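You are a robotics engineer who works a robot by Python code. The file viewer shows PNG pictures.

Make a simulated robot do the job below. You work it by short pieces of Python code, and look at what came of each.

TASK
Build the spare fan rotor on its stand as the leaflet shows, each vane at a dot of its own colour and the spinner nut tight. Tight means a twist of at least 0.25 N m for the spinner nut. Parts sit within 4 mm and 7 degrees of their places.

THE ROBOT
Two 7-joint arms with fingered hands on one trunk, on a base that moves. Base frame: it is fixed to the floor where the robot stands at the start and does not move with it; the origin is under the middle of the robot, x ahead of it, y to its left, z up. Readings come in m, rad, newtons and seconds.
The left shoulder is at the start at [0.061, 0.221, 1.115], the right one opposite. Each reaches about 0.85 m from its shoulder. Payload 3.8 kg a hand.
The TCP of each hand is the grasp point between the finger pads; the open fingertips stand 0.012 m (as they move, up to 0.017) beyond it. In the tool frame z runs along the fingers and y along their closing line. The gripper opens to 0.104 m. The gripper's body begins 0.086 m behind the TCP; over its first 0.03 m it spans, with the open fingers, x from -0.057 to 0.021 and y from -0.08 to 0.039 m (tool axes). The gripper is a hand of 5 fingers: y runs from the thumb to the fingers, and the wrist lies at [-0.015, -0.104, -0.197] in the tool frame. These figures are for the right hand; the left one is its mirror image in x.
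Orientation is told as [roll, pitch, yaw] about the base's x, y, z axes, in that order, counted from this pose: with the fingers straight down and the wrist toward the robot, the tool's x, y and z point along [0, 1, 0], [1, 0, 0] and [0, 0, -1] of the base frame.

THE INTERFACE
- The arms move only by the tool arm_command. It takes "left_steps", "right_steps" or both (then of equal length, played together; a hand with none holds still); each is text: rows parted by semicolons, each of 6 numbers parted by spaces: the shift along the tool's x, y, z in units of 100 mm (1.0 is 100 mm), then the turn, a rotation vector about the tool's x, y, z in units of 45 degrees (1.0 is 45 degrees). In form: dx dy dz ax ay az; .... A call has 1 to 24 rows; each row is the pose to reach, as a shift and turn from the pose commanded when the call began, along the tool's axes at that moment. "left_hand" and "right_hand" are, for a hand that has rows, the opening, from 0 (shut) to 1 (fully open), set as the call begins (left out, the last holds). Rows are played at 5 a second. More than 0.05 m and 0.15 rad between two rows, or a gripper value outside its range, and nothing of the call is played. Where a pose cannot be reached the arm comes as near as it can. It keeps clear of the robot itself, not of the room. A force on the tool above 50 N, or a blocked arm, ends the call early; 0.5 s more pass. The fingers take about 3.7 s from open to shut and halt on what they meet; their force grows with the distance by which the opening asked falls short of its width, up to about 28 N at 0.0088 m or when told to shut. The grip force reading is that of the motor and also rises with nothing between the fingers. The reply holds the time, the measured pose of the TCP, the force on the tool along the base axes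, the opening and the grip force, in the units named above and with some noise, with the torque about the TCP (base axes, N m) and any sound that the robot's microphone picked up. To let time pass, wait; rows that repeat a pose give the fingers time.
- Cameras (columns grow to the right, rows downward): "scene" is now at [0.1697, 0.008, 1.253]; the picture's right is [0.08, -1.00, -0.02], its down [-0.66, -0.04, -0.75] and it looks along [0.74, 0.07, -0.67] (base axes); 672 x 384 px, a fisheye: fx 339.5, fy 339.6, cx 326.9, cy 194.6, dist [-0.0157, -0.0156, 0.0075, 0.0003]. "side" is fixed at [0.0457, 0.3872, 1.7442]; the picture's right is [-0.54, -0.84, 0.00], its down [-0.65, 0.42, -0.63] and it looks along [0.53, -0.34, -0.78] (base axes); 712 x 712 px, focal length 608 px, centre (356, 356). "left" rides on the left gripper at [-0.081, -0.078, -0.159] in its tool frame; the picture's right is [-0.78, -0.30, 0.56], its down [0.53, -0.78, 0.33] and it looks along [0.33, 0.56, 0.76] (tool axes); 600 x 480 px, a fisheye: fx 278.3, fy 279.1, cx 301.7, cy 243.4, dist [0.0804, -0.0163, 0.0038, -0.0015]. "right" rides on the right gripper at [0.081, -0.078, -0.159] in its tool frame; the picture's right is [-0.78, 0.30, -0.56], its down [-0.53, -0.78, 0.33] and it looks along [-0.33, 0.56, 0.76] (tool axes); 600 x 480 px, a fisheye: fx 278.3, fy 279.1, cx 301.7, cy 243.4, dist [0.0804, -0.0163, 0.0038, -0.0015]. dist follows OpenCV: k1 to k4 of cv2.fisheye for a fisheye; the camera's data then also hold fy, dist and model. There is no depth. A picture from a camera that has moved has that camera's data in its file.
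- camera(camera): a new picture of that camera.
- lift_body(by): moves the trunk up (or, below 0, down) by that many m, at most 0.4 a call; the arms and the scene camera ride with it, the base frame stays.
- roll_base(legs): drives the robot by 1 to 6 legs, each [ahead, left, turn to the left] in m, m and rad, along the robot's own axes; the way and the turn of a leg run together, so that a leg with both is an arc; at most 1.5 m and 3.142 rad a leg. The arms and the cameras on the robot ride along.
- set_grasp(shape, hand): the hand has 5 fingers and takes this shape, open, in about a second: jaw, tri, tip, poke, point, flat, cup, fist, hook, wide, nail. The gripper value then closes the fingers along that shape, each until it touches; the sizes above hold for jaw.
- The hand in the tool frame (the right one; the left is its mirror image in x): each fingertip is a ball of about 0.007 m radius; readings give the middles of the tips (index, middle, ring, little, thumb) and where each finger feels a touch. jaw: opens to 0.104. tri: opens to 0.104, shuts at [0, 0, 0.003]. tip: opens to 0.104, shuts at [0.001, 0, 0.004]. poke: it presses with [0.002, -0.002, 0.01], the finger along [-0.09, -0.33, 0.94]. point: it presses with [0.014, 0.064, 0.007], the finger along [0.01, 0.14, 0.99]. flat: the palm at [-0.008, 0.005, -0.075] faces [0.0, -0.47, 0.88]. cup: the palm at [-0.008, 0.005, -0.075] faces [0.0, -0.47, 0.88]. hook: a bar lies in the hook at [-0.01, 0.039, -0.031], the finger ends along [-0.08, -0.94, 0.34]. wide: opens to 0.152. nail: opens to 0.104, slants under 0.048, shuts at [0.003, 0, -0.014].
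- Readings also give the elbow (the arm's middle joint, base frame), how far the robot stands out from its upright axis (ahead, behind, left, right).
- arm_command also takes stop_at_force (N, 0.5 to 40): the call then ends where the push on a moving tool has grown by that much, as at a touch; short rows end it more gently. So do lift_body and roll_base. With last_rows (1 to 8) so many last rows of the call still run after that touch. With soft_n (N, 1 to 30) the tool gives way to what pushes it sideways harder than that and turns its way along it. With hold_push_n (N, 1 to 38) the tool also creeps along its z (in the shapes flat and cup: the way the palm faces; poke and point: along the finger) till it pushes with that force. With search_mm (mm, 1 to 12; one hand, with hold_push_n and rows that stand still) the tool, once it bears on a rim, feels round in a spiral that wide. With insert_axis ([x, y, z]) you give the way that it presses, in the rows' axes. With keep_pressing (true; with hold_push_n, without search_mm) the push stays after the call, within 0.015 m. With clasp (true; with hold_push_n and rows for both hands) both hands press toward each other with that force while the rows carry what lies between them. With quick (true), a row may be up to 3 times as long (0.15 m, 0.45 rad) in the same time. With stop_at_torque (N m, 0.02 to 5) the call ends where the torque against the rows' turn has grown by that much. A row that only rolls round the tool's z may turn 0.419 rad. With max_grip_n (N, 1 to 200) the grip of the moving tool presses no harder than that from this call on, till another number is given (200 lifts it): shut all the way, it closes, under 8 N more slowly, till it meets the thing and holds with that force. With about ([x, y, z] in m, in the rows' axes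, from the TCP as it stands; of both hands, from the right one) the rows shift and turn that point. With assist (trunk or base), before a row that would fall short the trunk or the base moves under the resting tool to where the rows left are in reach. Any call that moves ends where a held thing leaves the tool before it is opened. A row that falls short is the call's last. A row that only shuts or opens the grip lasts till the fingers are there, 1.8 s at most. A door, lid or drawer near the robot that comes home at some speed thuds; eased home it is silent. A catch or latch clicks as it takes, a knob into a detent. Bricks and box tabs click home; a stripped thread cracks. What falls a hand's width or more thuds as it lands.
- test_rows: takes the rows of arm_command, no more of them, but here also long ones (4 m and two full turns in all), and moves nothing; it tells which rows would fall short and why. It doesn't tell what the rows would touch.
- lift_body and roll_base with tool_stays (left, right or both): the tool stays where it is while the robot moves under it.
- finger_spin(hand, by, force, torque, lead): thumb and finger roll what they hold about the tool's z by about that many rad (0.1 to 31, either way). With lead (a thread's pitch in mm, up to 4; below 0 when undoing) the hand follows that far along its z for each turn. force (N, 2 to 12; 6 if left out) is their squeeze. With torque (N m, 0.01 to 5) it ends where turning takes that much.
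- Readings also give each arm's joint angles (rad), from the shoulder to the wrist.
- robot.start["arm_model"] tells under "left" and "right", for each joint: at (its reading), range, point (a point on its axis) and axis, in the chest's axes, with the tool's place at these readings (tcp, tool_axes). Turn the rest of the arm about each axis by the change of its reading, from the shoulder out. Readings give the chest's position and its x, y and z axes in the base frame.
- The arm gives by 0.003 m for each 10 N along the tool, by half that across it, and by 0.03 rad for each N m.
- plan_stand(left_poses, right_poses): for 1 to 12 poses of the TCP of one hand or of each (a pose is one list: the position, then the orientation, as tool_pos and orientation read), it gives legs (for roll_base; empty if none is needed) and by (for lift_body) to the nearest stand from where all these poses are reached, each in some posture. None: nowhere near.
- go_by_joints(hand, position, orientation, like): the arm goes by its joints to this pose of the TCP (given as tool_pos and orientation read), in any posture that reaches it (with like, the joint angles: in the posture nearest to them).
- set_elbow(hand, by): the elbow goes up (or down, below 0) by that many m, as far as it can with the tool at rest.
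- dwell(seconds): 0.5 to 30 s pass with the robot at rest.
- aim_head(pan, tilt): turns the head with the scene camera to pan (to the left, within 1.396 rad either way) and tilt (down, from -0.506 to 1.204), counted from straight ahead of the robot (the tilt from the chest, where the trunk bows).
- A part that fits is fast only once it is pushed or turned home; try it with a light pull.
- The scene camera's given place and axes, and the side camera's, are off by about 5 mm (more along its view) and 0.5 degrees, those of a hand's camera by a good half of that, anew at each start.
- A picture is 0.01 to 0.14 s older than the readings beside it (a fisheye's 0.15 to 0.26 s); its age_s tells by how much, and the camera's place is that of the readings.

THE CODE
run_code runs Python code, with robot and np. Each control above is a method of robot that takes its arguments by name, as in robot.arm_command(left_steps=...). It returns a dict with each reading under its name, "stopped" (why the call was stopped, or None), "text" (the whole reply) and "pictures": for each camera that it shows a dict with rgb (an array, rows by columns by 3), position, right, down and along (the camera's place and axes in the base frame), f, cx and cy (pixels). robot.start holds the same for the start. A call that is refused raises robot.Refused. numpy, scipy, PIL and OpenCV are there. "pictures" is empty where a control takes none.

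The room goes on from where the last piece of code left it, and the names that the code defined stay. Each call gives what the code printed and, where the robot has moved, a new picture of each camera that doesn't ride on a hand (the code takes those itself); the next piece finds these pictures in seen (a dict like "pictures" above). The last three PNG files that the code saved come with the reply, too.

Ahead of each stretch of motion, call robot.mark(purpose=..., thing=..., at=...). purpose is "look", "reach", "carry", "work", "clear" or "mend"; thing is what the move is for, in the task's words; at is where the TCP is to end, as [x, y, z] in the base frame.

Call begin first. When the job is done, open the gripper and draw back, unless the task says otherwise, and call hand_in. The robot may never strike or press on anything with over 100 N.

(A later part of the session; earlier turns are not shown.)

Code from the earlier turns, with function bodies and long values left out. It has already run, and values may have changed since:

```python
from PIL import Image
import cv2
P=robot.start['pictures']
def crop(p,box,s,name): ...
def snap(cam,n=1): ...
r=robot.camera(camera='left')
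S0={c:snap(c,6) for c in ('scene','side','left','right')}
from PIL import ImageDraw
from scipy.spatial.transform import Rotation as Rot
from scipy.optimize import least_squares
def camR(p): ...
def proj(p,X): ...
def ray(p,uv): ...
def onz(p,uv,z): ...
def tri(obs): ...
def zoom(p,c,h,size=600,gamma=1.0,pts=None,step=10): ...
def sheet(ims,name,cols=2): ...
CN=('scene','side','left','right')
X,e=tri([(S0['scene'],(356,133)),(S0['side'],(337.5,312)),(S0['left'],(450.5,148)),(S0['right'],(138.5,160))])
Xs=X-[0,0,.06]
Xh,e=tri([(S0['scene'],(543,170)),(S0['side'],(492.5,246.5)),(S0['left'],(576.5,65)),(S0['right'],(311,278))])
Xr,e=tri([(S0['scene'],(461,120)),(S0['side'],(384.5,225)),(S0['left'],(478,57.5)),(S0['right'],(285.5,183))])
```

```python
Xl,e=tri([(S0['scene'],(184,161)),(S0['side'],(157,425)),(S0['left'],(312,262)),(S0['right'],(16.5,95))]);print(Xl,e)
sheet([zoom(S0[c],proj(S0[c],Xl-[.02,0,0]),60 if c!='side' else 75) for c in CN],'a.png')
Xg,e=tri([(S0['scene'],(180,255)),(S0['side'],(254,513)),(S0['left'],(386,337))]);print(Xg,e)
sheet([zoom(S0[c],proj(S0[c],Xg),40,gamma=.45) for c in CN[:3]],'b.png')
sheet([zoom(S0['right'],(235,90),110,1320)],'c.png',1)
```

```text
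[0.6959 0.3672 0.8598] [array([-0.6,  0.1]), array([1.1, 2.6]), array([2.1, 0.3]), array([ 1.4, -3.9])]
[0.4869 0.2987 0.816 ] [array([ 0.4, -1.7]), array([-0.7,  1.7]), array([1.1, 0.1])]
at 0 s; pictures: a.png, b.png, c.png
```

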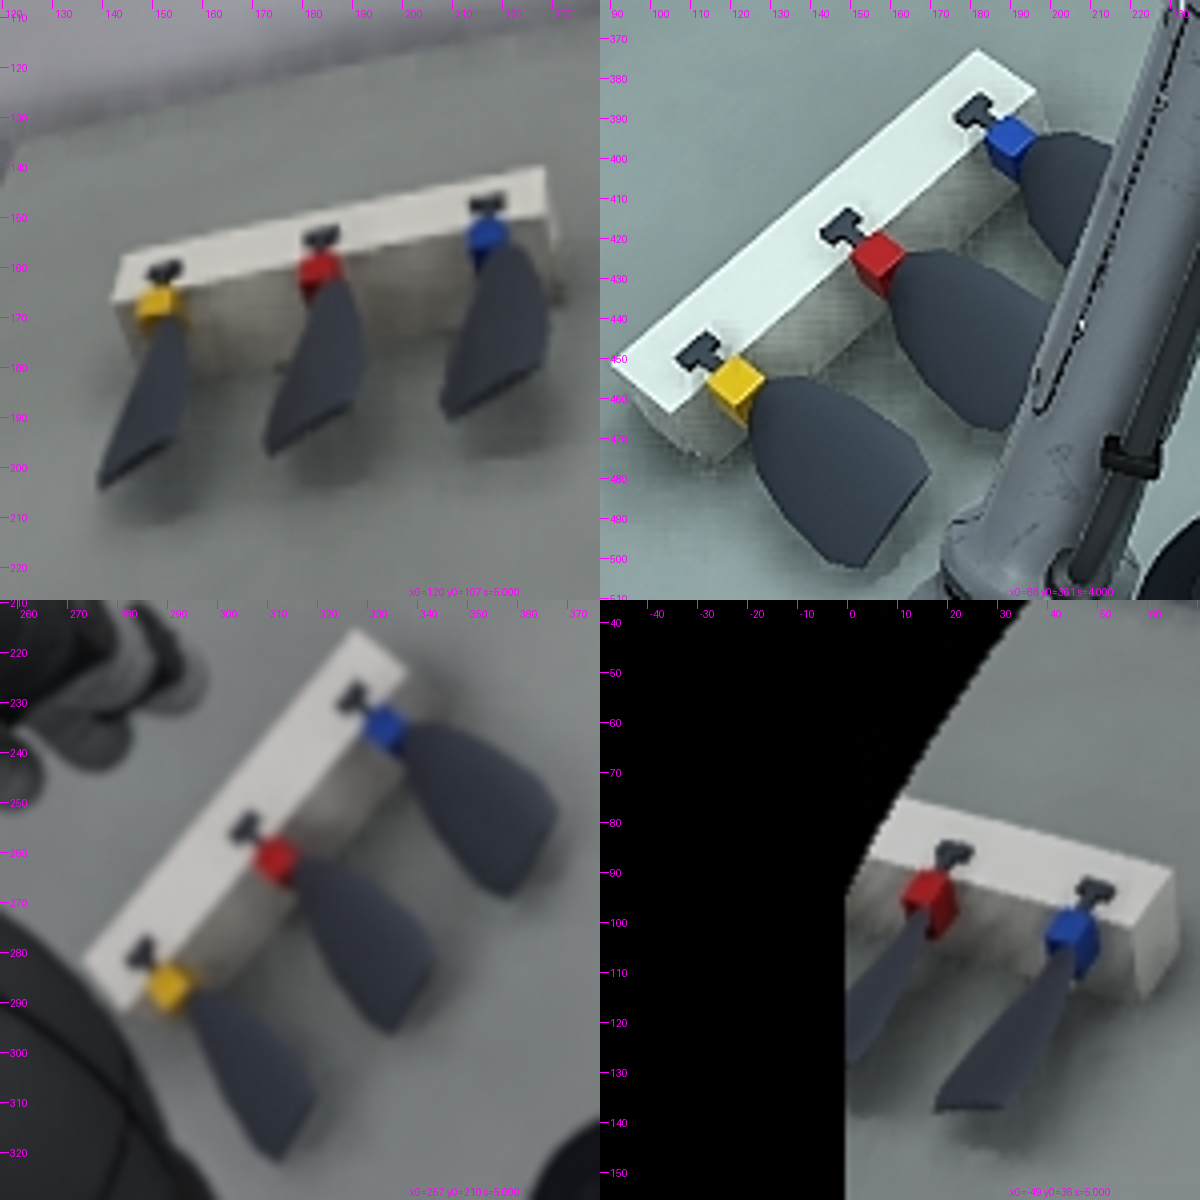

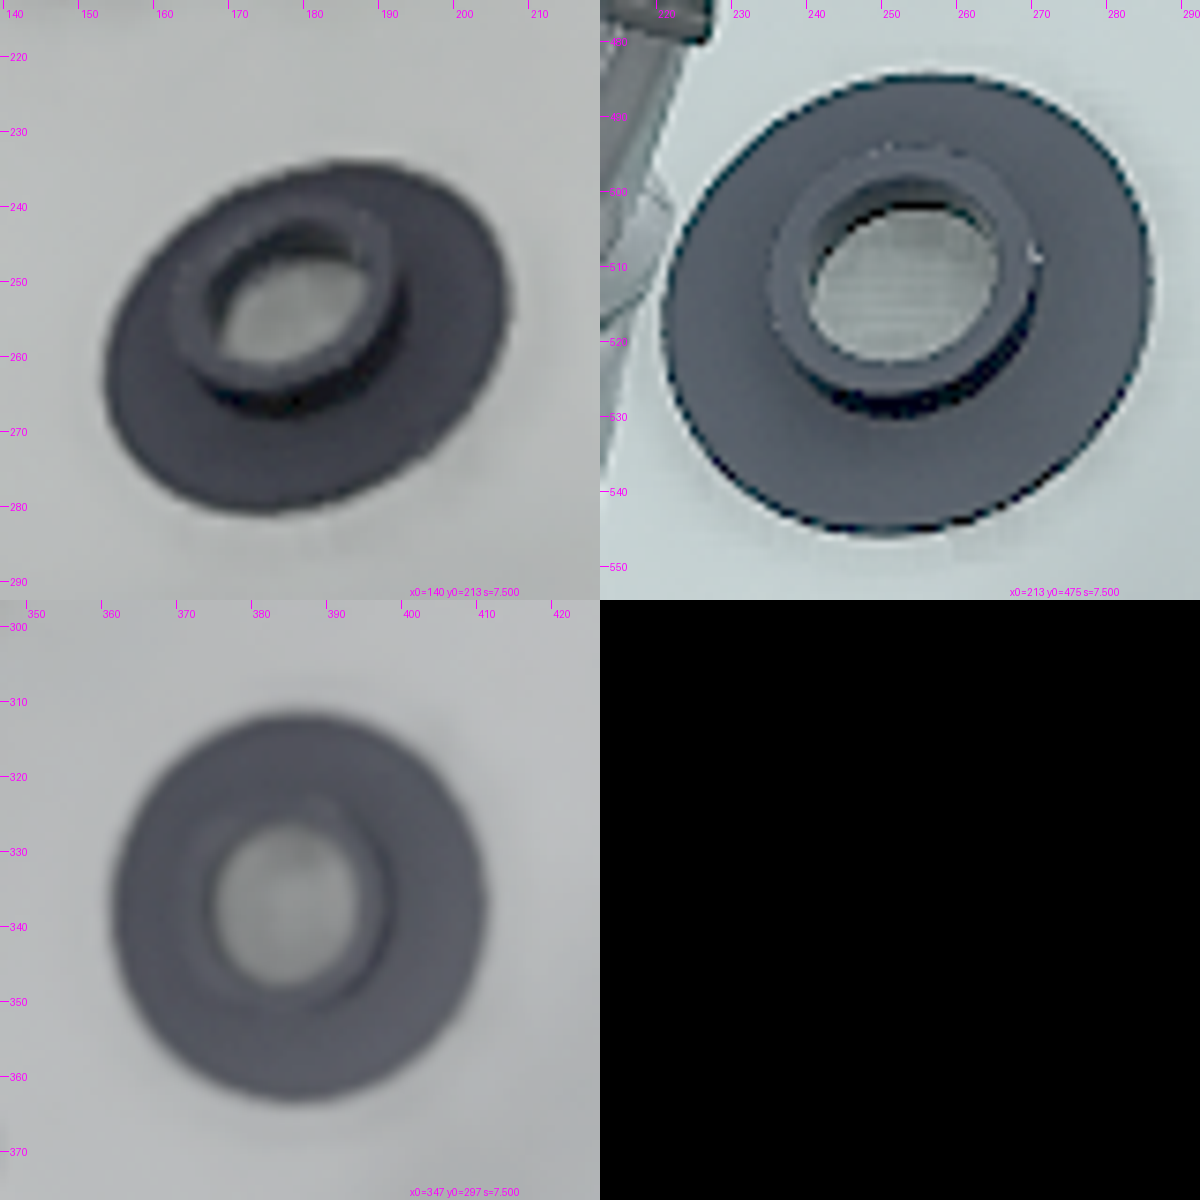

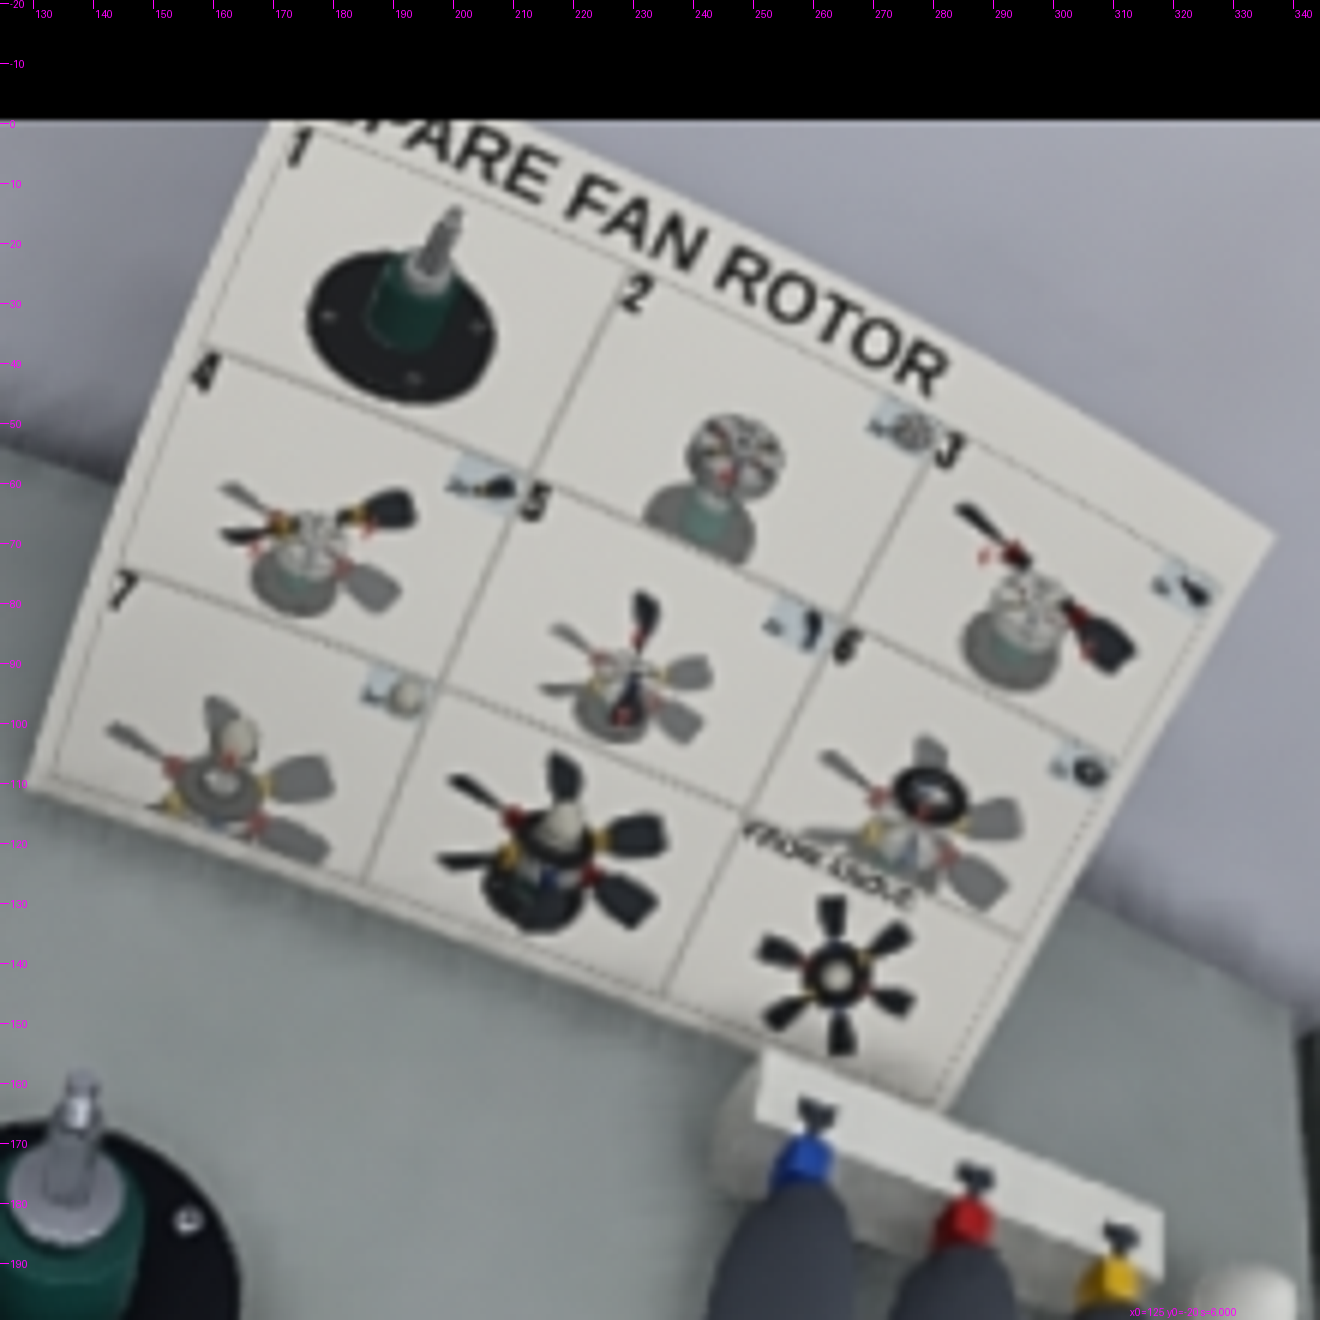

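```python
def zz(x0,y0,s,X,Y): return np.array([x0+(X%600)/s-.5,y0+(Y%600)/s-.5])
PICS={('S0',c):(c,S0[c]) for c in CN}
OBS=[]
def add4(fr,d,sig=.4):
    for n,l in d.items():
        for c,f,q in zip(CN,fr,l):
            if q is not None: OBS.append((n,('S0',c),zz(*f,*q),sig))
add4([(303,110,6),(289,287,6),(407,116,6),(87,126,6)],dict(sA=[(162,391),(735,408),(155,1015),(810,882)],sB=[(228,538),(921,522),(333,1117),(740,1070)],sC=[(457,493),(1065,372),(453,951),(960,1131)],tip=[(319,135),(893,148),(263,785),(911,806)]))
add4([(508,147,10),(463,226,10),(548,41,10),(279,248,10)],dict(hole=[(348,233),(900,212),(288,845),(924,905)],y1=[(241,214),(771,222),(172,865),(872,808)],b1=[(231,274),(794,306),(217,936),(798,861)],r1=[(317,346),(915,346),(327,967),(812,980)],y2=[(414,354),(1010,299),(394,921),(905,1036)]))
add4([(400,60,5),(324,167,5),(419,-3,5),(227,122,5)],dict(RTb=[(168,276),(764,343),(192,968),(771,817)],RTr=[(290,265),(863,254),(260,881),(903,869)],RTy=[(404,256),(960,170),(321,803),(1024,920)],Rbl=[(97,260),(682,353),(127,987),(727,765)],Rfl=[(135,297),None,(180,1008),(722,820)],Rbr=[(413,236),(946,128),(299,774),(1060,902)]),.5)
add4([(120,107,5),(88,361,4),(257,210,5),(-49,36,5)],dict(LTy=[(164,270),(698,348),(141,953),None],LTr=[(321,236),(841,223),(244,826),(953,853)],LTb=[(486,203),(973,108),(351,696),(1095,890)],Lbr=[(545,166),(978,48),(355,628),(1174,871)],Lfr=[(548,214),(1036,91),(409,672),(1134,927)],Lbl=[(121,257),(611,364),(82,960),None],Lfl=[(111,301),(670,413),(124,1012),None]),.5)
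# leaflet corners
for n,l in dict(lfTL=[(260+91/6-.5,110/6-.5),(130+63/5-.5,85+543/5-.5),(542/2-.5,173/2-.5),None],lfTR=[(260+1012/6-.5,76/6-.5),(130+842/5-.5,85+52/5-.5),None,(125+1277/6-.5,-20+536/6-.5)],lfBL=[(260+192/6-.5,828/6-.5),None,(729/2-.5,340/2-.5),(125+25/6-.5,-20+787/6-.5)]).items():
    for c,q in zip(CN,l):
        if q is not None: OBS.append((n,('S0',c),np.array(q),.7))
CAL={c:np.zeros(6) for c in CN}
def cal(c,p,C=None):
    v=(C or CAL)[c]; R=camR(p); q=dict(p); q['position']=p['position']+R@v[:3]; R2=R@Rot.from_rotvec(v[3:]).as_matrix()
    q['right'],q['down'],q['along']=R2.T; return q
def BA(extra=None):
    global CAL,PT
    names=sorted({o[0] for o in OBS if sum(1 for k in OBS if k[0]==o[0])>1})
    X0=[tri([(cal(*PICS[o[1]]),o[2]) for o in OBS if o[0]==n])[0] for n in names]
    keys=sorted({o[1] for o in OBS})
    grp={k:[o for o in OBS if o[1]==k and o[0] in names] for k in keys}
    def f(x):
        C={c:x[6*i:6*i+6] for i,c in enumerate(CN)}; X=dict(zip(names,x[24:].reshape(-1,3))); r=[]
        for k in keys:
            g=grp[k]; p=cal(*PICS[k],C)
            r.append(((proj(p,[X[o[0]] for o in g])-np.array([o[2] for o in g]))/np.array([o[3] for o in g])[:,None]).ravel())
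        for c in CN:
            s=np.array([.004,.004,.007,.007,.007,.007])*(1 if c in('scene','side') else .5); r.append(C[c]/s)
        if extra: r.append(extra(X,C))
        return np.concatenate(r)
    s=least_squares(f,np.concatenate([np.concatenate([CAL[c] for c in CN]),np.ravel(X0)]),x_scale=.001,loss='soft_l1',f_scale=2)
    CAL={c:s.x[6*i:6*i+6] for i,c in enumerate(CN)}; PT=dict(zip(names,s.x[24:].reshape(-1,3)))
    print('rms',np.sqrt(np.mean(s.fun**2)),'max',abs(s.fun).max())
    for c in CN: print(c,CAL[c])
    return s
def lev(X,C):
    r=[]
    for g in (['RTb','RTr','RTy','Rbl','Rfl','Rbr','LTy','LTr','LTb','Lbr','Lfr','Lbl','Lfl'],['sA','sB','sC'],['y1','y2','b1','r1']):
        z=np.array([X[n][2] for n in g]); r+=list((z-z.mean())/.0005)
    return np.array(r)
s=BA(lev)
for n in PT: print(n,PT[n])
```

```text
rms 0.48881093551020877 max 1.6682602355203926
scene [-0.0004 -0.0005  0.0057 -0.0001 -0.003  -0.0008]
side [ 0.0003  0.0014 -0.0005 -0.0047  0.0021  0.002 ]
left [ 0.0013  0.0018 -0.0026 -0.0015  0.0056  0.0005]
right [ 0.0011 -0.0023  0.0009  0.0035  0.0008  0.0035]
LTb [0.7426 0.3034 0.8634]
LTr [0.7166 0.3748 0.8634]
LTy [0.691  0.4466 0.8633]
Lbl [0.7037 0.4789 0.8631]
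Lbr [0.7736 0.2873 0.863 ]
Lfl [0.6688 0.4656 0.8631]
Lfr [0.7374 0.2744 0.8628]
RTb [ 0.9176 -0.1839  0.8633]
RTr [ 0.9441 -0.2553  0.8632]
RTy [ 0.97   -0.3277  0.8632]
Rbl [ 0.931  -0.1508  0.8633]
Rbr [ 1.     -0.3419  0.863 ]
Rfl [ 0.8979 -0.1629  0.8629]
b1 [ 0.7307 -0.3903  0.8411]
hole [ 0.731  -0.418   0.8547]
lfBL [0.8612 0.1621 0.8158]
lfTL [1.0047 0.2131 1.0799]
lfTR [ 1.1485 -0.1876  1.0808]
r1 [ 0.7065 -0.4038  0.8411]
sA [0.7086 0.0572 0.8256]
sB [0.6372 0.0312 0.8256]
sC [ 0.663  -0.0403  0.8256]
tip [0.6849 0.0083 0.9414]
y1 [ 0.7544 -0.4037  0.8411]
y2 [ 0.7063 -0.4315  0.8411]
at 0 s; pictures: none, as the robot has not moved
```

```python
def ortho(p,O,U,V,h,size=600,gamma=1.0,step=.01,pts=None):
    # picture right = U, picture up = V
    O=np.asarray(O,float);U=np.asarray(U,float);V=np.asarray(V,float)
    t=(np.arange(size)+.5)/size*2*h-h
    X=O+t[None,:,None]*U-t[:,None,None]*V
    uv=proj(p,X).astype(np.float32)
    a=cv2.remap(p['rgb'],uv[...,0],uv[...,1],cv2.INTER_CUBIC); a=(255*(a/255.)**gamma).astype(np.uint8)
    im=Image.fromarray(a); d=ImageDraw.Draw(im)
    if step:
        for k in range(-int(h/step),int(h/step)+1):
            x=size/2+k*step/h*size/2
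            d.line([x,0,x,6],fill=(255,0,255)); d.text((x+1,6),f"{k*step*1000:.0f}",fill=(255,0,255))
            d.line([0,x,6,x],fill=(255,0,255)); d.text((8,x-5),f"{-k*step*1000:.0f}",fill=(255,0,255))
            for j in range(-int(h/step),int(h/step)+1):
                y=size/2+j*step/h*size/2; d.point([x,y],fill=(255,0,255))
        d.line([size/2-4,size/2,size/2+4,size/2],fill=(255,0,255));d.line([size/2,size/2-4,size/2,size/2+4],fill=(255,0,255))
    if pts is not None:
        n=np.cross(U,V)
        for q in np.asarray(pts).reshape(-1,3):
            dd=q-p['position']; q=p['position']+dd*((O-p['position'])@n)/(dd@n)
            x=size/2+(q-O)@U/h*size/2;y=size/2-(q-O)@V/h*size/2; d.rectangle([x-.5,y-.5,x+.5,y+.5],fill=(0,255,0))
    return im
def top(p,O,h,ang=0,**k):
    a=np.radians(ang); return ortho(p,O,[np.sin(a),-np.cos(a),0],[np.cos(a),np.sin(a),0],h,**k)
def front(p,O,h,**k):
    d=np.asarray(O)-p['position']; d[2]=0; d/=np.linalg.norm(d); return ortho(p,O,[d[1],-d[0],0],[0,0,1],h,**k)
C0={c:cal(c,S0[c]) for c in CN}
ST=np.array([.6855,.0084,.88])
sheet([front(C0[c],ST,.08,gamma=.8) for c in CN],'a.png')
sheet([top(C0[c],[.7305,-.4177,.8411],.06) for c in CN],'b.png')
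sheet([top(C0['side'],PT['LTy']-[.03,.011,0],.07,20),top(C0['left'],PT['LTy']-[.03,.011,0],.07,20),top(C0['side'],PT['LTy'],.03,20),top(C0['right'],PT['RTy'],.12,20,step=.02)],'c.png')
```

```text
at 0 s; pictures: a.png, b.png, c.png
```

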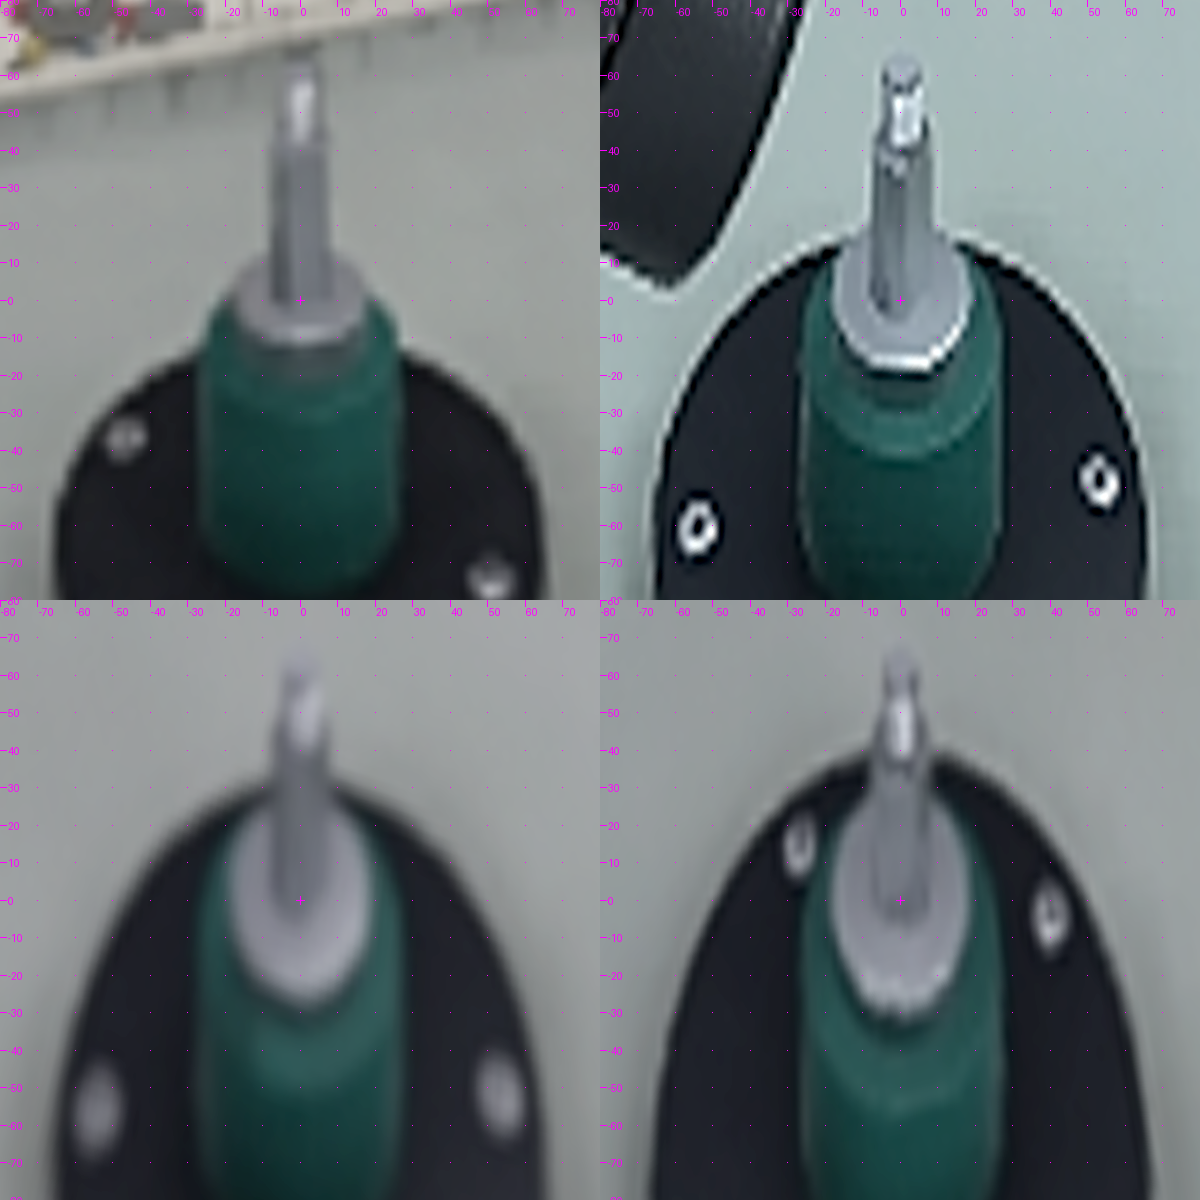

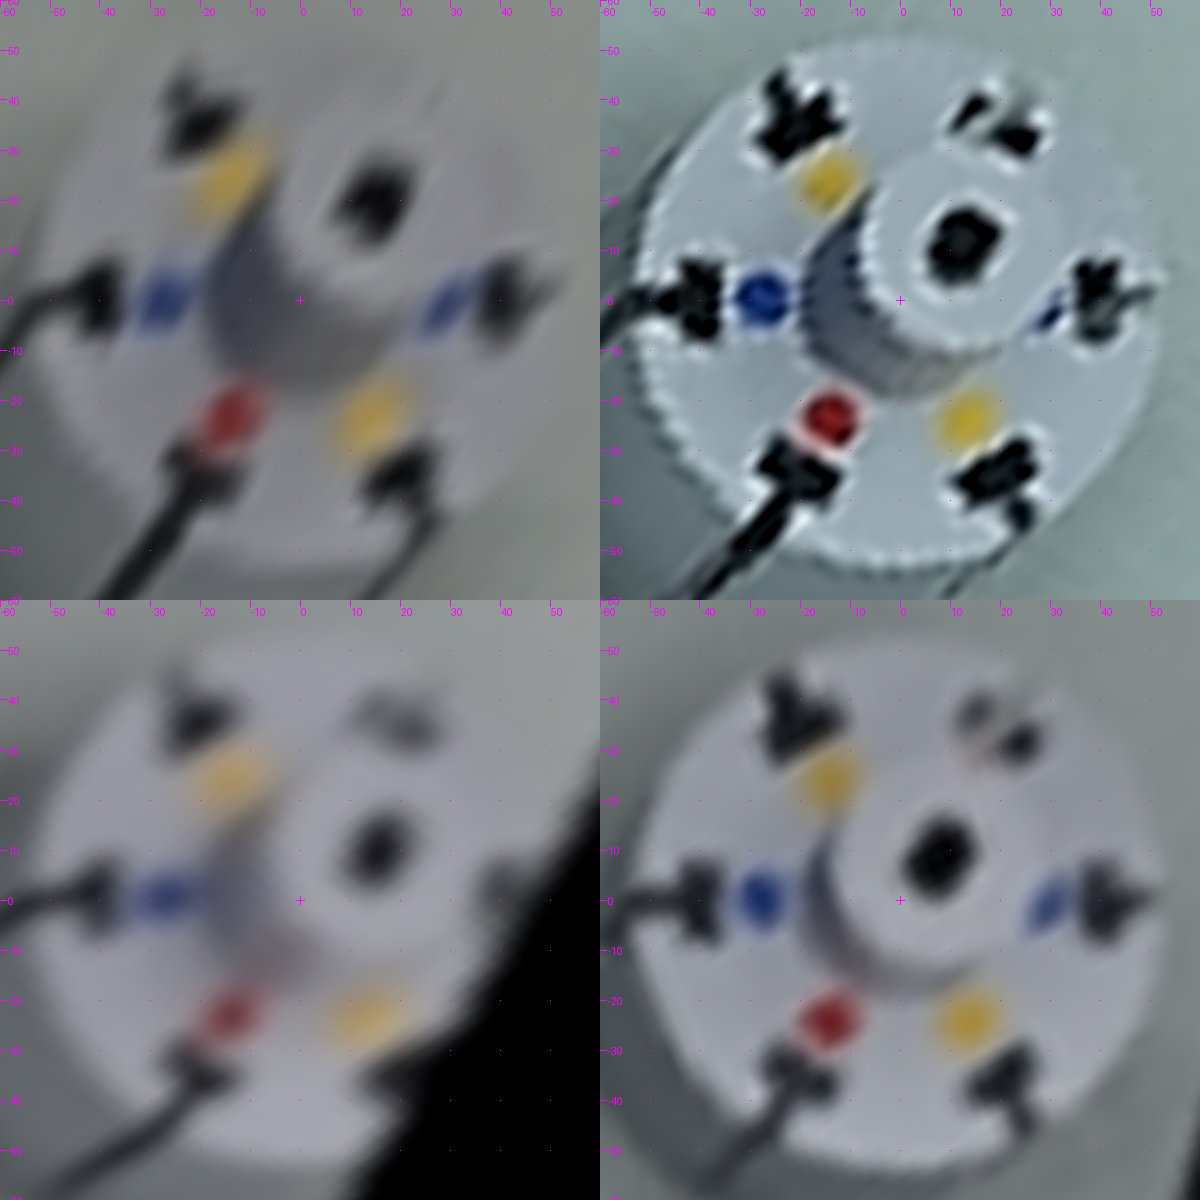

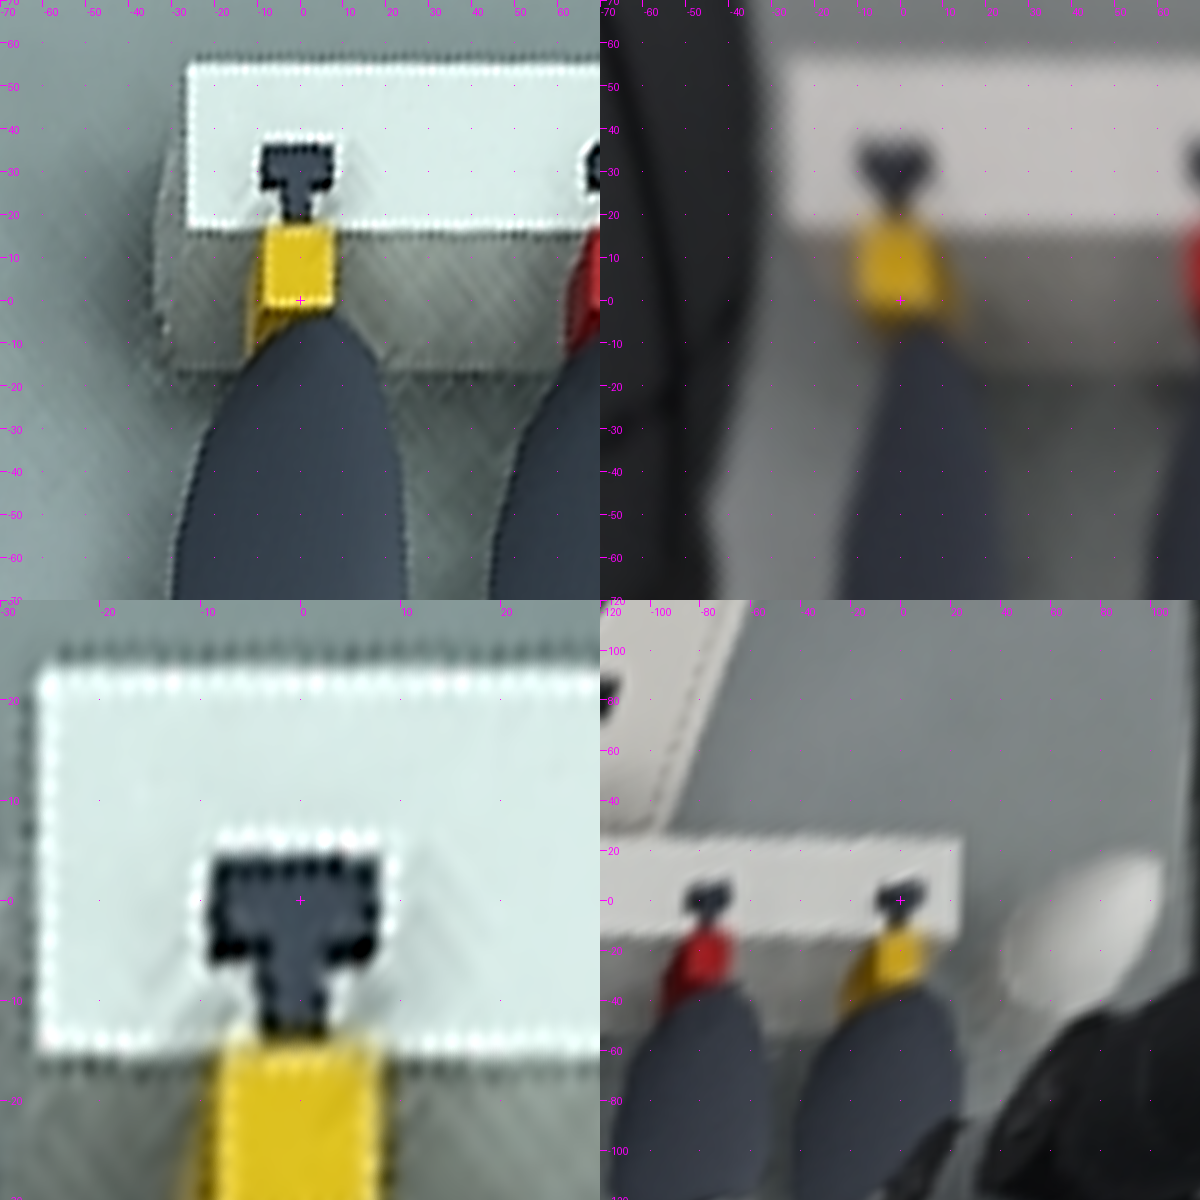

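```python
TH=np.radians(20.0); ST=np.array([.6855,.0084,0])
Ut=np.array([np.cos(TH),np.sin(TH),0]);Vt=np.array([-np.sin(TH),np.cos(TH),0]);Z=np.array([0,0,1.])
def T2W(u,v,z): return ST*[1,1,0]+u*Ut+v*Vt+z*Z
def W2T(X): d=np.asarray(X)-ST*[1,1,0]; return np.stack([d@Ut,d@Vt,d@Z],-1)
for n in PT: print(n,W2T(PT[n]))
print('edge',W2T(onz(C0['side'],np.array([[400,438.],[560,243],[260,603]]),.8145)))
print('nut',W2T(tri([(C0['scene'],zz(400,60,5,519,233)),(C0['side'],zz(324,167,5,1056,62)),(C0['left'],zz(419,-3,5,372,710))])[0]))
print('ring',W2T(tri([(C0['scene'],zz(140,213,7.5,308,337)),(C0['side'],zz(213,475,7.5,907,304)),(C0['left'],zz(347,297,7.5,299,907))])[0]))
R0=np.array([[0,1,0],[1,0,0],[0,0,-1.]]).T
def RPY(o): return Rot.from_euler('xyz',o).as_matrix()@R0
def toRPY(R): return Rot.from_matrix(R@R0.T).as_euler('xyz')
AM=robot.start['arm_model']
def fk(h,q,full=False):
    m=AM[h]; R=np.eye(3); t=np.zeros(3); pts=[];axs=[]
    for i in range(7):
        a=np.array(m['axis'][i]);a=a/np.linalg.norm(a);p=np.array(m['point'][i]); pts.append(R@p+t);axs.append(R@a)
        Ri=cv2.Rodrigues(a*(q[i]-m['at'][i]))[0]; t=t+R@(p-Ri@p); R=R@Ri
    P=R@np.array(m['tcp'])+t; Rt=R@np.array(m['tool_axes']).T
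    return (P,Rt,np.array(pts),np.array(axs)) if full else (P,Rt)
def ik(h,P,Rt,q0,it=60):
    lo,hi=np.array(AM[h]['range']).T; q=np.array(q0,float); mid=(lo+hi)/2
    for k in range(it):
        p,R,pts,axs=fk(h,q,True); e=np.r_[P-p,.3*cv2.Rodrigues(Rt@R.T)[0].ravel()]
        J=np.vstack([np.cross(axs,p-pts).T,.3*axs.T]); Ji=J.T@np.linalg.inv(J@J.T+1e-4*np.eye(6))
        g=-((q-mid)/(hi-mid))**7*.2 if k<it-10 else 0*q
        dq=Ji@e+(np.eye(7)-Ji@J)@g; dq*=min(1,.3/(abs(dq).max()+1e-9)); q=np.clip(q+dq,lo,hi)
    return q,np.linalg.norm(e),np.minimum(q-lo,hi-q).min(),pts
CP=np.array(robot.start['chest position']);CA=np.array(robot.start['chest axes']).T
for h in ('left','right'):
    p,R,pts,_=fk(h,robot.start[h+'_joint angles'],True); print(CP+CA@p, (pts[5]-p)@R, np.linalg.norm(pts[3]-pts[1]),np.linalg.norm(pts[5]-pts[3]))
def slot(a,r=.062): return (r*np.cos(np.radians(a)),r*np.sin(np.radians(a)))
RP=[(-.103,-.416,.85,40),(0,0,.99,0),(.133,-.334,.855,90),(*slot(90),.9,0),(.133,-.41,.855,90),(*slot(150),.9,60),(.133,-.258,.855,90),(*slot(30),.95,-60),(.15,-.47,.83,30)]
LP=[(.133,.334,.855,-90),(*slot(-90),.9,0),(.133,.41,.855,-90),(*slot(-30),.95,60),(.133,.258,.855,-90),(*slot(-150),.9,-60),(-.087,.34,.825,0)]
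f=lambda L:[list(T2W(*p[:3]))+[0,0,TH+np.radians(p[3])] for p in L]
print(robot.plan_stand(left_poses=f(LP),right_poses=f(RP))['text'])
```

```text
LTb [0.1545 0.2577 0.8634]
LTr [0.1545 0.3337 0.8634]
LTy [0.1551 0.4099 0.8633]
Lbl [0.1781 0.4359 0.8631]
Lbr [0.1781 0.2319 0.863 ]
Lfl [0.1407 0.4354 0.8631]
Lfr [0.1397 0.2322 0.8628]
RTb [ 0.1524 -0.2601  0.8633]
RTr [ 0.1529 -0.3362  0.8632]
RTy [ 0.1524 -0.4131  0.8632]
Rbl [ 0.1762 -0.2335  0.8633]
Rbr [ 0.1757 -0.4368  0.863 ]
Rfl [ 0.141  -0.2336  0.8629]
b1 [-0.0938 -0.3901  0.8411]
hole [-0.1031 -0.4162  0.8547]
lfBL [0.2177 0.0843 0.8158]
lfTL [0.37   0.0832 1.0799]
lfTR [ 0.3681 -0.3425  1.0808]
r1 [-0.1213 -0.3945  0.8411]
sA [0.0384 0.0379 0.8256]
sB [-0.0376  0.0379  0.8256]
sC [-0.0378 -0.0381  0.8256]
tip [-0.0006  0.0001  0.9414]
y1 [-0.0762 -0.4108  0.8411]
y2 [-0.1309 -0.4205  0.8411]
edge [[-0.2015  0.0832  0.8145]
 [-0.2042 -0.5651  0.8145]
 [-0.1945  0.44    0.8145]]
nut [ 0.1598 -0.5051  0.868 ]
ring [-0.0908  0.3425  0.8099]
[0.4686 0.2391 1.2009] [ 0.0149 -0.1045 -0.1972] 0.29357884804493517 0.32930941222244897
[ 0.502  -0.2205  1.2033] [-0.0149 -0.1044 -0.1972] 0.293536264314912 0.3293186294244906
legs: None
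by: None
at 0 s; pictures: scene, side
```

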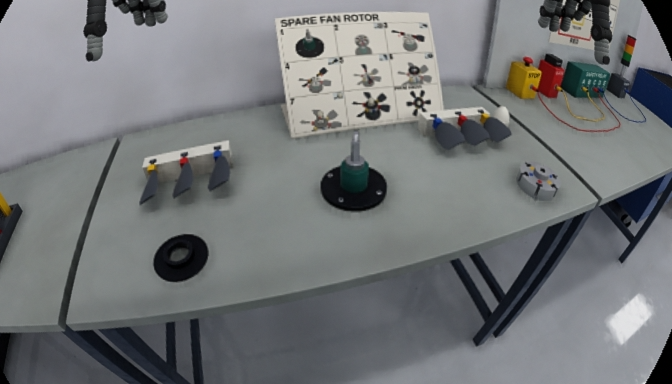

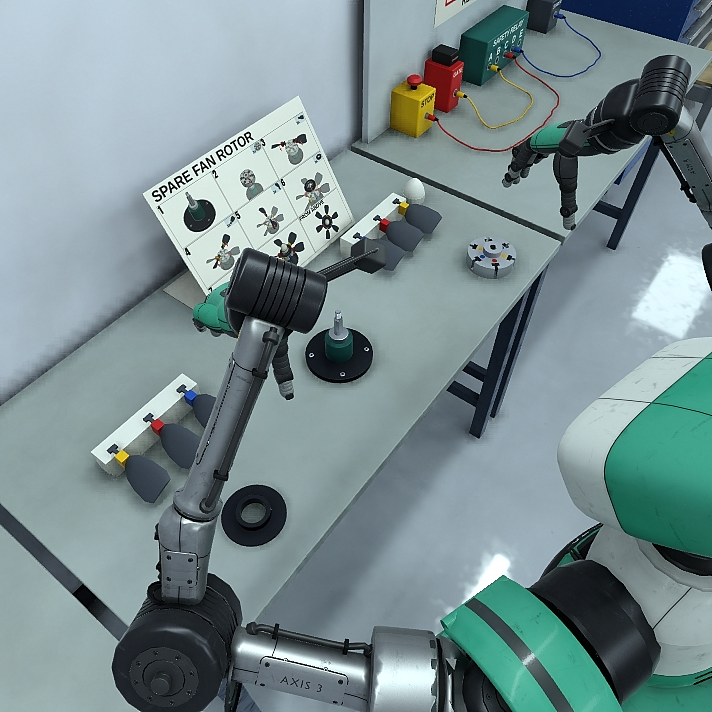

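```python
def Rz(a): return Rot.from_euler('z',a).as_matrix()
Q0={h:np.array(robot.start[h+'_joint angles']) for h in('left','right')}
def chk(h,p,u0,v0,dz,hd=0,q0=None):
    B=T2W(u0,v0,0);Rb=Rz(TH+hd); cp=B+Rb@(CP+[0,0,dz]); ca=Rb@CA
    q,e,m,pts=ik(h,ca.T@(T2W(*p[:3])-cp),ca.T@RPY([0,0,TH+np.radians(p[3])]),Q0[h] if q0 is None else q0)
    return q,e,m,W2T(cp+ca@pts[3])
print(W2T([0,0,0]))
for u0,dz in((-.42,0),(-.42,.1),(-.48,0),(-.48,.1)):
    print(u0,dz)
    for h,L in(('right',RP),('left',LP)):
        for p in L:
            q,e,m,el=chk(h,p,u0,0,dz); print('  ',h,np.round(p,2),np.round(q,2),round(e,3),round(m,2),np.round(el,2))
for i,p in enumerate(RP): print('R',i,robot.plan_stand(right_poses=f([p]))['text'].replace('\n',' '))
for i,p in enumerate(LP): print('L',i,robot.plan_stand(left_poses=f([p]))['text'].replace('\n',' '))
print(robot.plan_stand(right_poses=f(RP))['text'],robot.plan_stand(left_poses=f(LP))['text'])
```

```text
[-0.647   0.2266  0.    ]
-0.42 0
   right [-0.1  -0.42  0.85 40.  ] [ 2.43  2.28 -2.15  2.15 -1.51  1.29 -3.  ] 0.27 0.0 [-0.48 -0.46  1.  ]
   right [0.   0.   0.99 0.  ] [ 2.19  0.52 -1.71  2.2  -1.86  1.48 -1.44] 0.0 0.32 [-0.12 -0.34  1.23]
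   right [ 0.13 -0.33  0.86 90.  ] [ 1.36  0.64 -0.76  0.69 -1.55  1.71 -3.  ] 0.527 0.0 [-0.12 -0.38  1.04]
   right [0.   0.06 0.9  0.  ] [ 2.04  0.26 -1.85  2.06 -2.05  1.43 -1.25] 0.0 0.45 [-0.08 -0.27  1.19]
   right [ 0.13 -0.41  0.86 90.  ] [ 1.49  0.63 -0.82  0.33 -1.57  1.75 -3.  ] 0.63 0.0 [-0.1  -0.36  1.09]
   right [-0.05  0.03  0.9  60.  ] [ 1.74  0.73 -1.62  2.3  -1.98  0.99 -2.5 ] 0.0 0.21 [-0.12 -0.39  1.11]
   right [ 0.13 -0.26  0.86 90.  ] [ 1.21  0.66 -0.71  1.06 -1.55  1.63 -3.  ] 0.444 0.0 [-0.14 -0.38  1.01]
   right [  0.05   0.03   0.95 -60.  ] [ 2.28 -0.03 -2.    1.55 -1.41  1.69 -0.69] 0.0 0.32 [-0.1  -0.18  1.25]
   right [ 0.15 -0.47  0.83 30.  ] [ 0.91  1.11 -0.57  1.18 -1.55  1.12 -3.  ] 0.262 0.0 [-0.24 -0.48  1.02]
   left [  0.13   0.33   0.86 -90.  ] [ 1.27  0.94 -0.97  1.13  1.88 -1.56 -1.46] 0.0 0.45 [-0.18  0.44  1.04]
   left [ 0.   -0.06  0.9   0.  ] [ 1.9   0.29 -1.74  2.06  1.01 -1.54  1.83] 0.0 0.45 [-0.07  0.28  1.15]
   left [  0.13   0.41   0.86 -90.  ] [ 1.37  0.93 -1.05  0.85  1.9  -1.67 -1.68] 0.0 0.34 [-0.17  0.44  1.06]
   left [ 0.05 -0.03  0.95 60.  ] [ 2.28 -0.03 -2.    1.55  1.73 -1.69  2.46] 0.0 0.32 [-0.1   0.18  1.25]
   left [  0.13   0.26   0.86 -90.  ] [ 1.23  0.88 -0.95  1.29  1.82 -1.48 -1.27] 0.0 0.53 [-0.17  0.43  1.03]
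   left [ -0.05  -0.03   0.9  -60.  ] [ 1.3   0.68 -1.22  2.3   1.05 -1.26  0.49] 0.0 0.21 [-0.14  0.38  1.02]
   left [-0.09  0.34  0.82  0.  ] [ 1.02  2.05 -1.39  2.51  0.67 -0.6   1.08] 0.034 0.0 [-0.44  0.49  1.19]
-0.42 0.1
   right [-0.1  -0.42  0.85 40.  ] [ 2.35  2.22 -2.4   2.01 -1.53  0.99 -3.  ] 0.316 0.0 [-0.48 -0.47  1.11]
   right [0.   0.   0.99 0.  ] [ 1.97  0.49 -1.85  2.22 -2.16  1.44 -1.32] 0.0 0.29 [-0.09 -0.33  1.27]
   right [ 0.13 -0.33  0.86 90.  ] [ 1.35  0.48 -0.81  0.27 -1.55  1.56 -3.  ] 0.631 0.0 [-0.1  -0.33  1.14]
   right [0.   0.06 0.9  0.  ] [ 1.84  0.2  -1.99  1.99 -2.3   1.37 -1.16] 0.0 0.52 [-0.07 -0.25  1.23]
   right [ 0.13 -0.41  0.86 90.  ] [ 1.29  0.65 -0.77  0.41 -1.55  1.63 -3.  ] 0.667 0.0 [-0.11 -0.35  1.15]
   right [-0.05  0.03  0.9  60.  ] [ 1.61  0.69 -1.83  2.22 -2.3   0.83 -2.41] 0.0 0.29 [-0.12 -0.39  1.17]
   right [ 0.13 -0.26  0.86 90.  ] [ 1.18  0.55 -0.81  0.77 -1.56  1.49 -3.  ] 0.516 0.0 [-0.13 -0.35  1.09]
   right [  0.05   0.03   0.95 -60.  ] [ 2.02 -0.05 -2.03  1.53 -1.63  1.66 -0.58] 0.0 0.34 [-0.08 -0.18  1.28]
   right [ 0.15 -0.47  0.83 30.  ] [ 0.85  0.96 -0.58  0.95 -1.56  1.   -3.  ] 0.322 0.0 [-0.23 -0.45  1.09]
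   left [  0.13   0.33   0.86 -90.  ] [ 1.11  0.83 -0.91  0.97  1.79 -1.47 -1.62] 0.0 0.54 [-0.18  0.42  1.1 ]
   left [ 0.   -0.06  0.9   0.  ] [ 1.47  0.3  -1.69  1.99  0.6  -1.6   1.73] 0.0 0.41 [-0.08  0.28  1.13]
   left [  0.13   0.41   0.86 -90.  ] [ 1.22  0.78 -0.94  0.62  1.79 -1.58 -1.86] 0.0 0.42 [-0.16  0.41  1.12]
   left [ 0.05 -0.03  0.95 60.  ] [ 1.98 -0.03 -1.99  1.53  1.47 -1.7   2.56] 0.0 0.31 [-0.07  0.19  1.27]
   left [  0.13   0.26   0.86 -90.  ] [ 1.07  0.79 -0.92  1.16  1.74 -1.38 -1.43] 0.0 0.63 [-0.18  0.41  1.09]
   left [ -0.05  -0.03   0.9  -60.  ] [ 1.02  0.69 -1.28  2.22  0.78 -1.13  0.39] 0.0 0.29 [-0.17  0.38  1.06]
   left [-0.09  0.34  0.82  0.  ] [ 0.83  1.79 -1.51  2.37  0.12 -0.59  1.49] 0.0 0.14 [-0.38  0.51  1.24]
-0.48 0
   right [-0.1  -0.42  0.85 40.  ] [ 2.36  2.   -2.2   2.01 -1.42  1.1  -3.  ] 0.255 0.0 [-0.49 -0.5   1.05]
   right [0.   0.   0.99 0.  ] [ 2.1   0.51 -1.69  2.01 -1.92  1.45 -1.6 ] 0.0 0.5 [-0.17 -0.34  1.2 ]
   right [ 0.13 -0.33  0.86 90.  ] [ 1.6   0.4  -0.86  0.13 -1.6   1.67 -3.  ] 0.578 0.0 [-0.15 -0.33  1.08]
   right [0.   0.06 0.9  0.  ] [ 1.96  0.27 -1.81  1.88 -2.09  1.38 -1.43] 0.0 0.63 [-0.14 -0.27  1.17]
   right [ 0.13 -0.41  0.86 90.  ] [ 1.49  0.63 -0.79  0.42 -1.59  1.73 -3.  ] 0.629 0.0 [-0.15 -0.35  1.1 ]
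   right [-0.05  0.03  0.9  60.  ] [ 1.8   0.69 -1.68  2.1  -1.85  0.89 -2.68] 0.0 0.33 [-0.18 -0.38  1.12]
   right [ 0.13 -0.26  0.86 90.  ] [ 1.55  0.34 -0.88  0.26 -1.56  1.61 -3.  ] 0.563 0.0 [-0.14 -0.29  1.08]
   right [  0.05   0.03   0.95 -60.  ] [ 2.17 -0.07 -2.    1.3  -1.51  1.71 -0.86] 0.0 0.3 [-0.15 -0.17  1.22]
   right [ 0.15 -0.47  0.83 30.  ] [ 1.29  0.86 -0.81  0.69 -1.57  1.16 -3.  ] 0.318 0.0 [-0.23 -0.43  1.04]
   left [  0.13   0.33   0.86 -90.  ] [ 1.47  0.63 -1.04  0.58  1.79 -1.65 -1.66] 0.0 0.36 [-0.17  0.37  1.06]
   left [ 0.   -0.06  0.9   0.  ] [ 1.78  0.3  -1.65  1.88  0.93 -1.51  1.62] 0.0 0.49 [-0.13  0.28  1.12]
   left [  0.13   0.41   0.86 -90.  ] [ 1.61  0.51 -0.88  0.09  1.51 -1.77 -1.98] 0.021 0.06 [-0.17  0.38  1.07]
   left [ 0.05 -0.03  0.95 60.  ] [ 2.16 -0.06 -1.98  1.3   1.61 -1.72  2.28] 0.0 0.28 [-0.15  0.18  1.22]
   left [  0.13   0.26   0.86 -90.  ] [ 1.4   0.65 -1.02  0.86  1.79 -1.54 -1.44] 0.0 0.46 [-0.18  0.38  1.04]
   left [ -0.05  -0.03   0.9  -60.  ] [ 1.31  0.63 -1.18  2.1   1.12 -1.22  0.32] 0.0 0.42 [-0.19  0.37  1.02]
   left [-0.09  0.34  0.82  0.  ] [ 0.9   1.85 -1.15  2.4   0.8  -0.69  1.02] 0.0 0.11 [-0.45  0.51  1.16]
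-0.48 0.1
   right [-0.1  -0.42  0.85 40.  ] [ 2.29  1.88 -2.47  1.87 -1.34  0.78 -3.  ] 0.307 0.0 [-0.47 -0.51  1.16]
   right [0.   0.   0.99 0.  ] [ 1.9   0.5  -1.79  2.03 -2.18  1.38 -1.5 ] 0.0 0.48 [-0.15 -0.33  1.25]
   right [ 0.13 -0.33  0.86 90.  ] [ 1.34  0.5  -0.82  0.39 -1.55  1.53 -3.  ] 0.636 0.0 [-0.15 -0.31  1.15]
   right [0.   0.06 0.9  0.  ] [ 1.78  0.23 -1.94  1.81 -2.3   1.29 -1.33] 0.0 0.56 [-0.13 -0.26  1.21]
   right [ 0.13 -0.41  0.86 90.  ] [ 1.35  0.59 -0.78  0.37 -1.58  1.58 -3.  ] 0.662 0.0 [-0.16 -0.34  1.16]
   right [-0.05  0.03  0.9  60.  ] [ 1.75  0.62 -1.93  2.02 -2.1   0.67 -2.54] 0.0 0.46 [-0.17 -0.37  1.2 ]
   right [ 0.13 -0.26  0.86 90.  ] [ 1.43  0.3  -0.87  0.17 -1.56  1.48 -3.  ] 0.574 0.0 [-0.15 -0.3   1.13]
   right [  0.05   0.03   0.95 -60.  ] [ 1.92 -0.07 -1.99  1.28 -1.73  1.68 -0.77] 0.0 0.33 [-0.13 -0.17  1.25]
   right [ 0.15 -0.47  0.83 30.  ] [ 1.29  0.65 -0.74  0.24 -1.53  1.04 -3.  ] 0.427 0.0 [-0.19 -0.38  1.13]
   left [  0.13   0.33   0.86 -90.  ] [ 1.36  0.48 -0.88  0.31  1.62 -1.56 -1.87] 0.007 0.28 [-0.15  0.31  1.15]
   left [ 0.   -0.06  0.9   0.  ] [ 1.4   0.3  -1.58  1.81  0.57 -1.52  1.54] 0.0 0.49 [-0.15  0.28  1.12]
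   left [  0.13   0.41   0.86 -90.  ] [ 1.35  0.59 -0.82  0.33  1.56 -1.64 -1.95] 0.037 0.3 [-0.15  0.33  1.16]
   left [ 0.05 -0.03  0.95 60.  ] [ 1.87 -0.05 -1.93  1.28  1.34 -1.72  2.36] 0.0 0.29 [-0.13  0.18  1.24]
   left [  0.13   0.26   0.86 -90.  ] [ 1.27  0.52 -0.95  0.64  1.69 -1.46 -1.63] 0.0 0.55 [-0.18  0.34  1.11]
   left [ -0.05  -0.03   0.9  -60.  ] [ 1.08  0.63 -1.23  2.02  0.91 -1.08  0.24] 0.0 0.49 [-0.22  0.37  1.07]
   left [-0.09  0.34  0.82  0.  ] [ 0.74  1.64 -1.27  2.23  0.37 -0.62  1.28] 0.0 0.28 [-0.41  0.51  1.21]
R 0 legs: [[0.15, -0.075, 0.0]] by: -0.1
R 1 legs: [[0.075, 0.0, 0.0]] by: 0.0
R 2 legs: [[0.375, -0.15, 0.0], [0.0, 0.0, 0.262]] by: 0.0
R 3 legs: [[0.075, 0.0, 0.0]] by: 0.0
R 4 legs: [[0.375, -0.225, 0.0], [0.0, 0.0, 0.262]] by: -0.1
R 5 legs: [[0.075, 0.075, 0.0]] by: 0.0
R 6 legs: [[0.3, -0.075, 0.0], [0.0, 0.0, 0.262]] by: -0.1
R 7 legs: [[0.15, 0.075, 0.0]] by: 0.0
R 8 legs: [[0.3, -0.15, 0.0], [0.0, 0.0, 0.262]] by: -0.1
L 0 legs: [[0.15, 0.075, 0.0]] by: 0.0
L 1 legs: [[0.15, 0.0, 0.0]] by: 0.0
L 2 legs: [[0.15, 0.15, 0.0]] by: 0.0
L 3 legs: [[0.225, -0.075, 0.0]] by: 0.0
L 4 legs: [[0.15, 0.0, 0.0]] by: -0.1
L 5 legs: [[0.075, 0.0, 0.0]] by: 0.0
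L 6 legs: [] by: 0.0
legs: [[0.375, -0.15, 0.0], [0.0, 0.0, 0.262]]
by: 0.0 legs: [[0.225, -0.075, 0.0], [0.0, 0.0, -0.262]]
by: 0.1
at 0 s; pictures: scene, side
```

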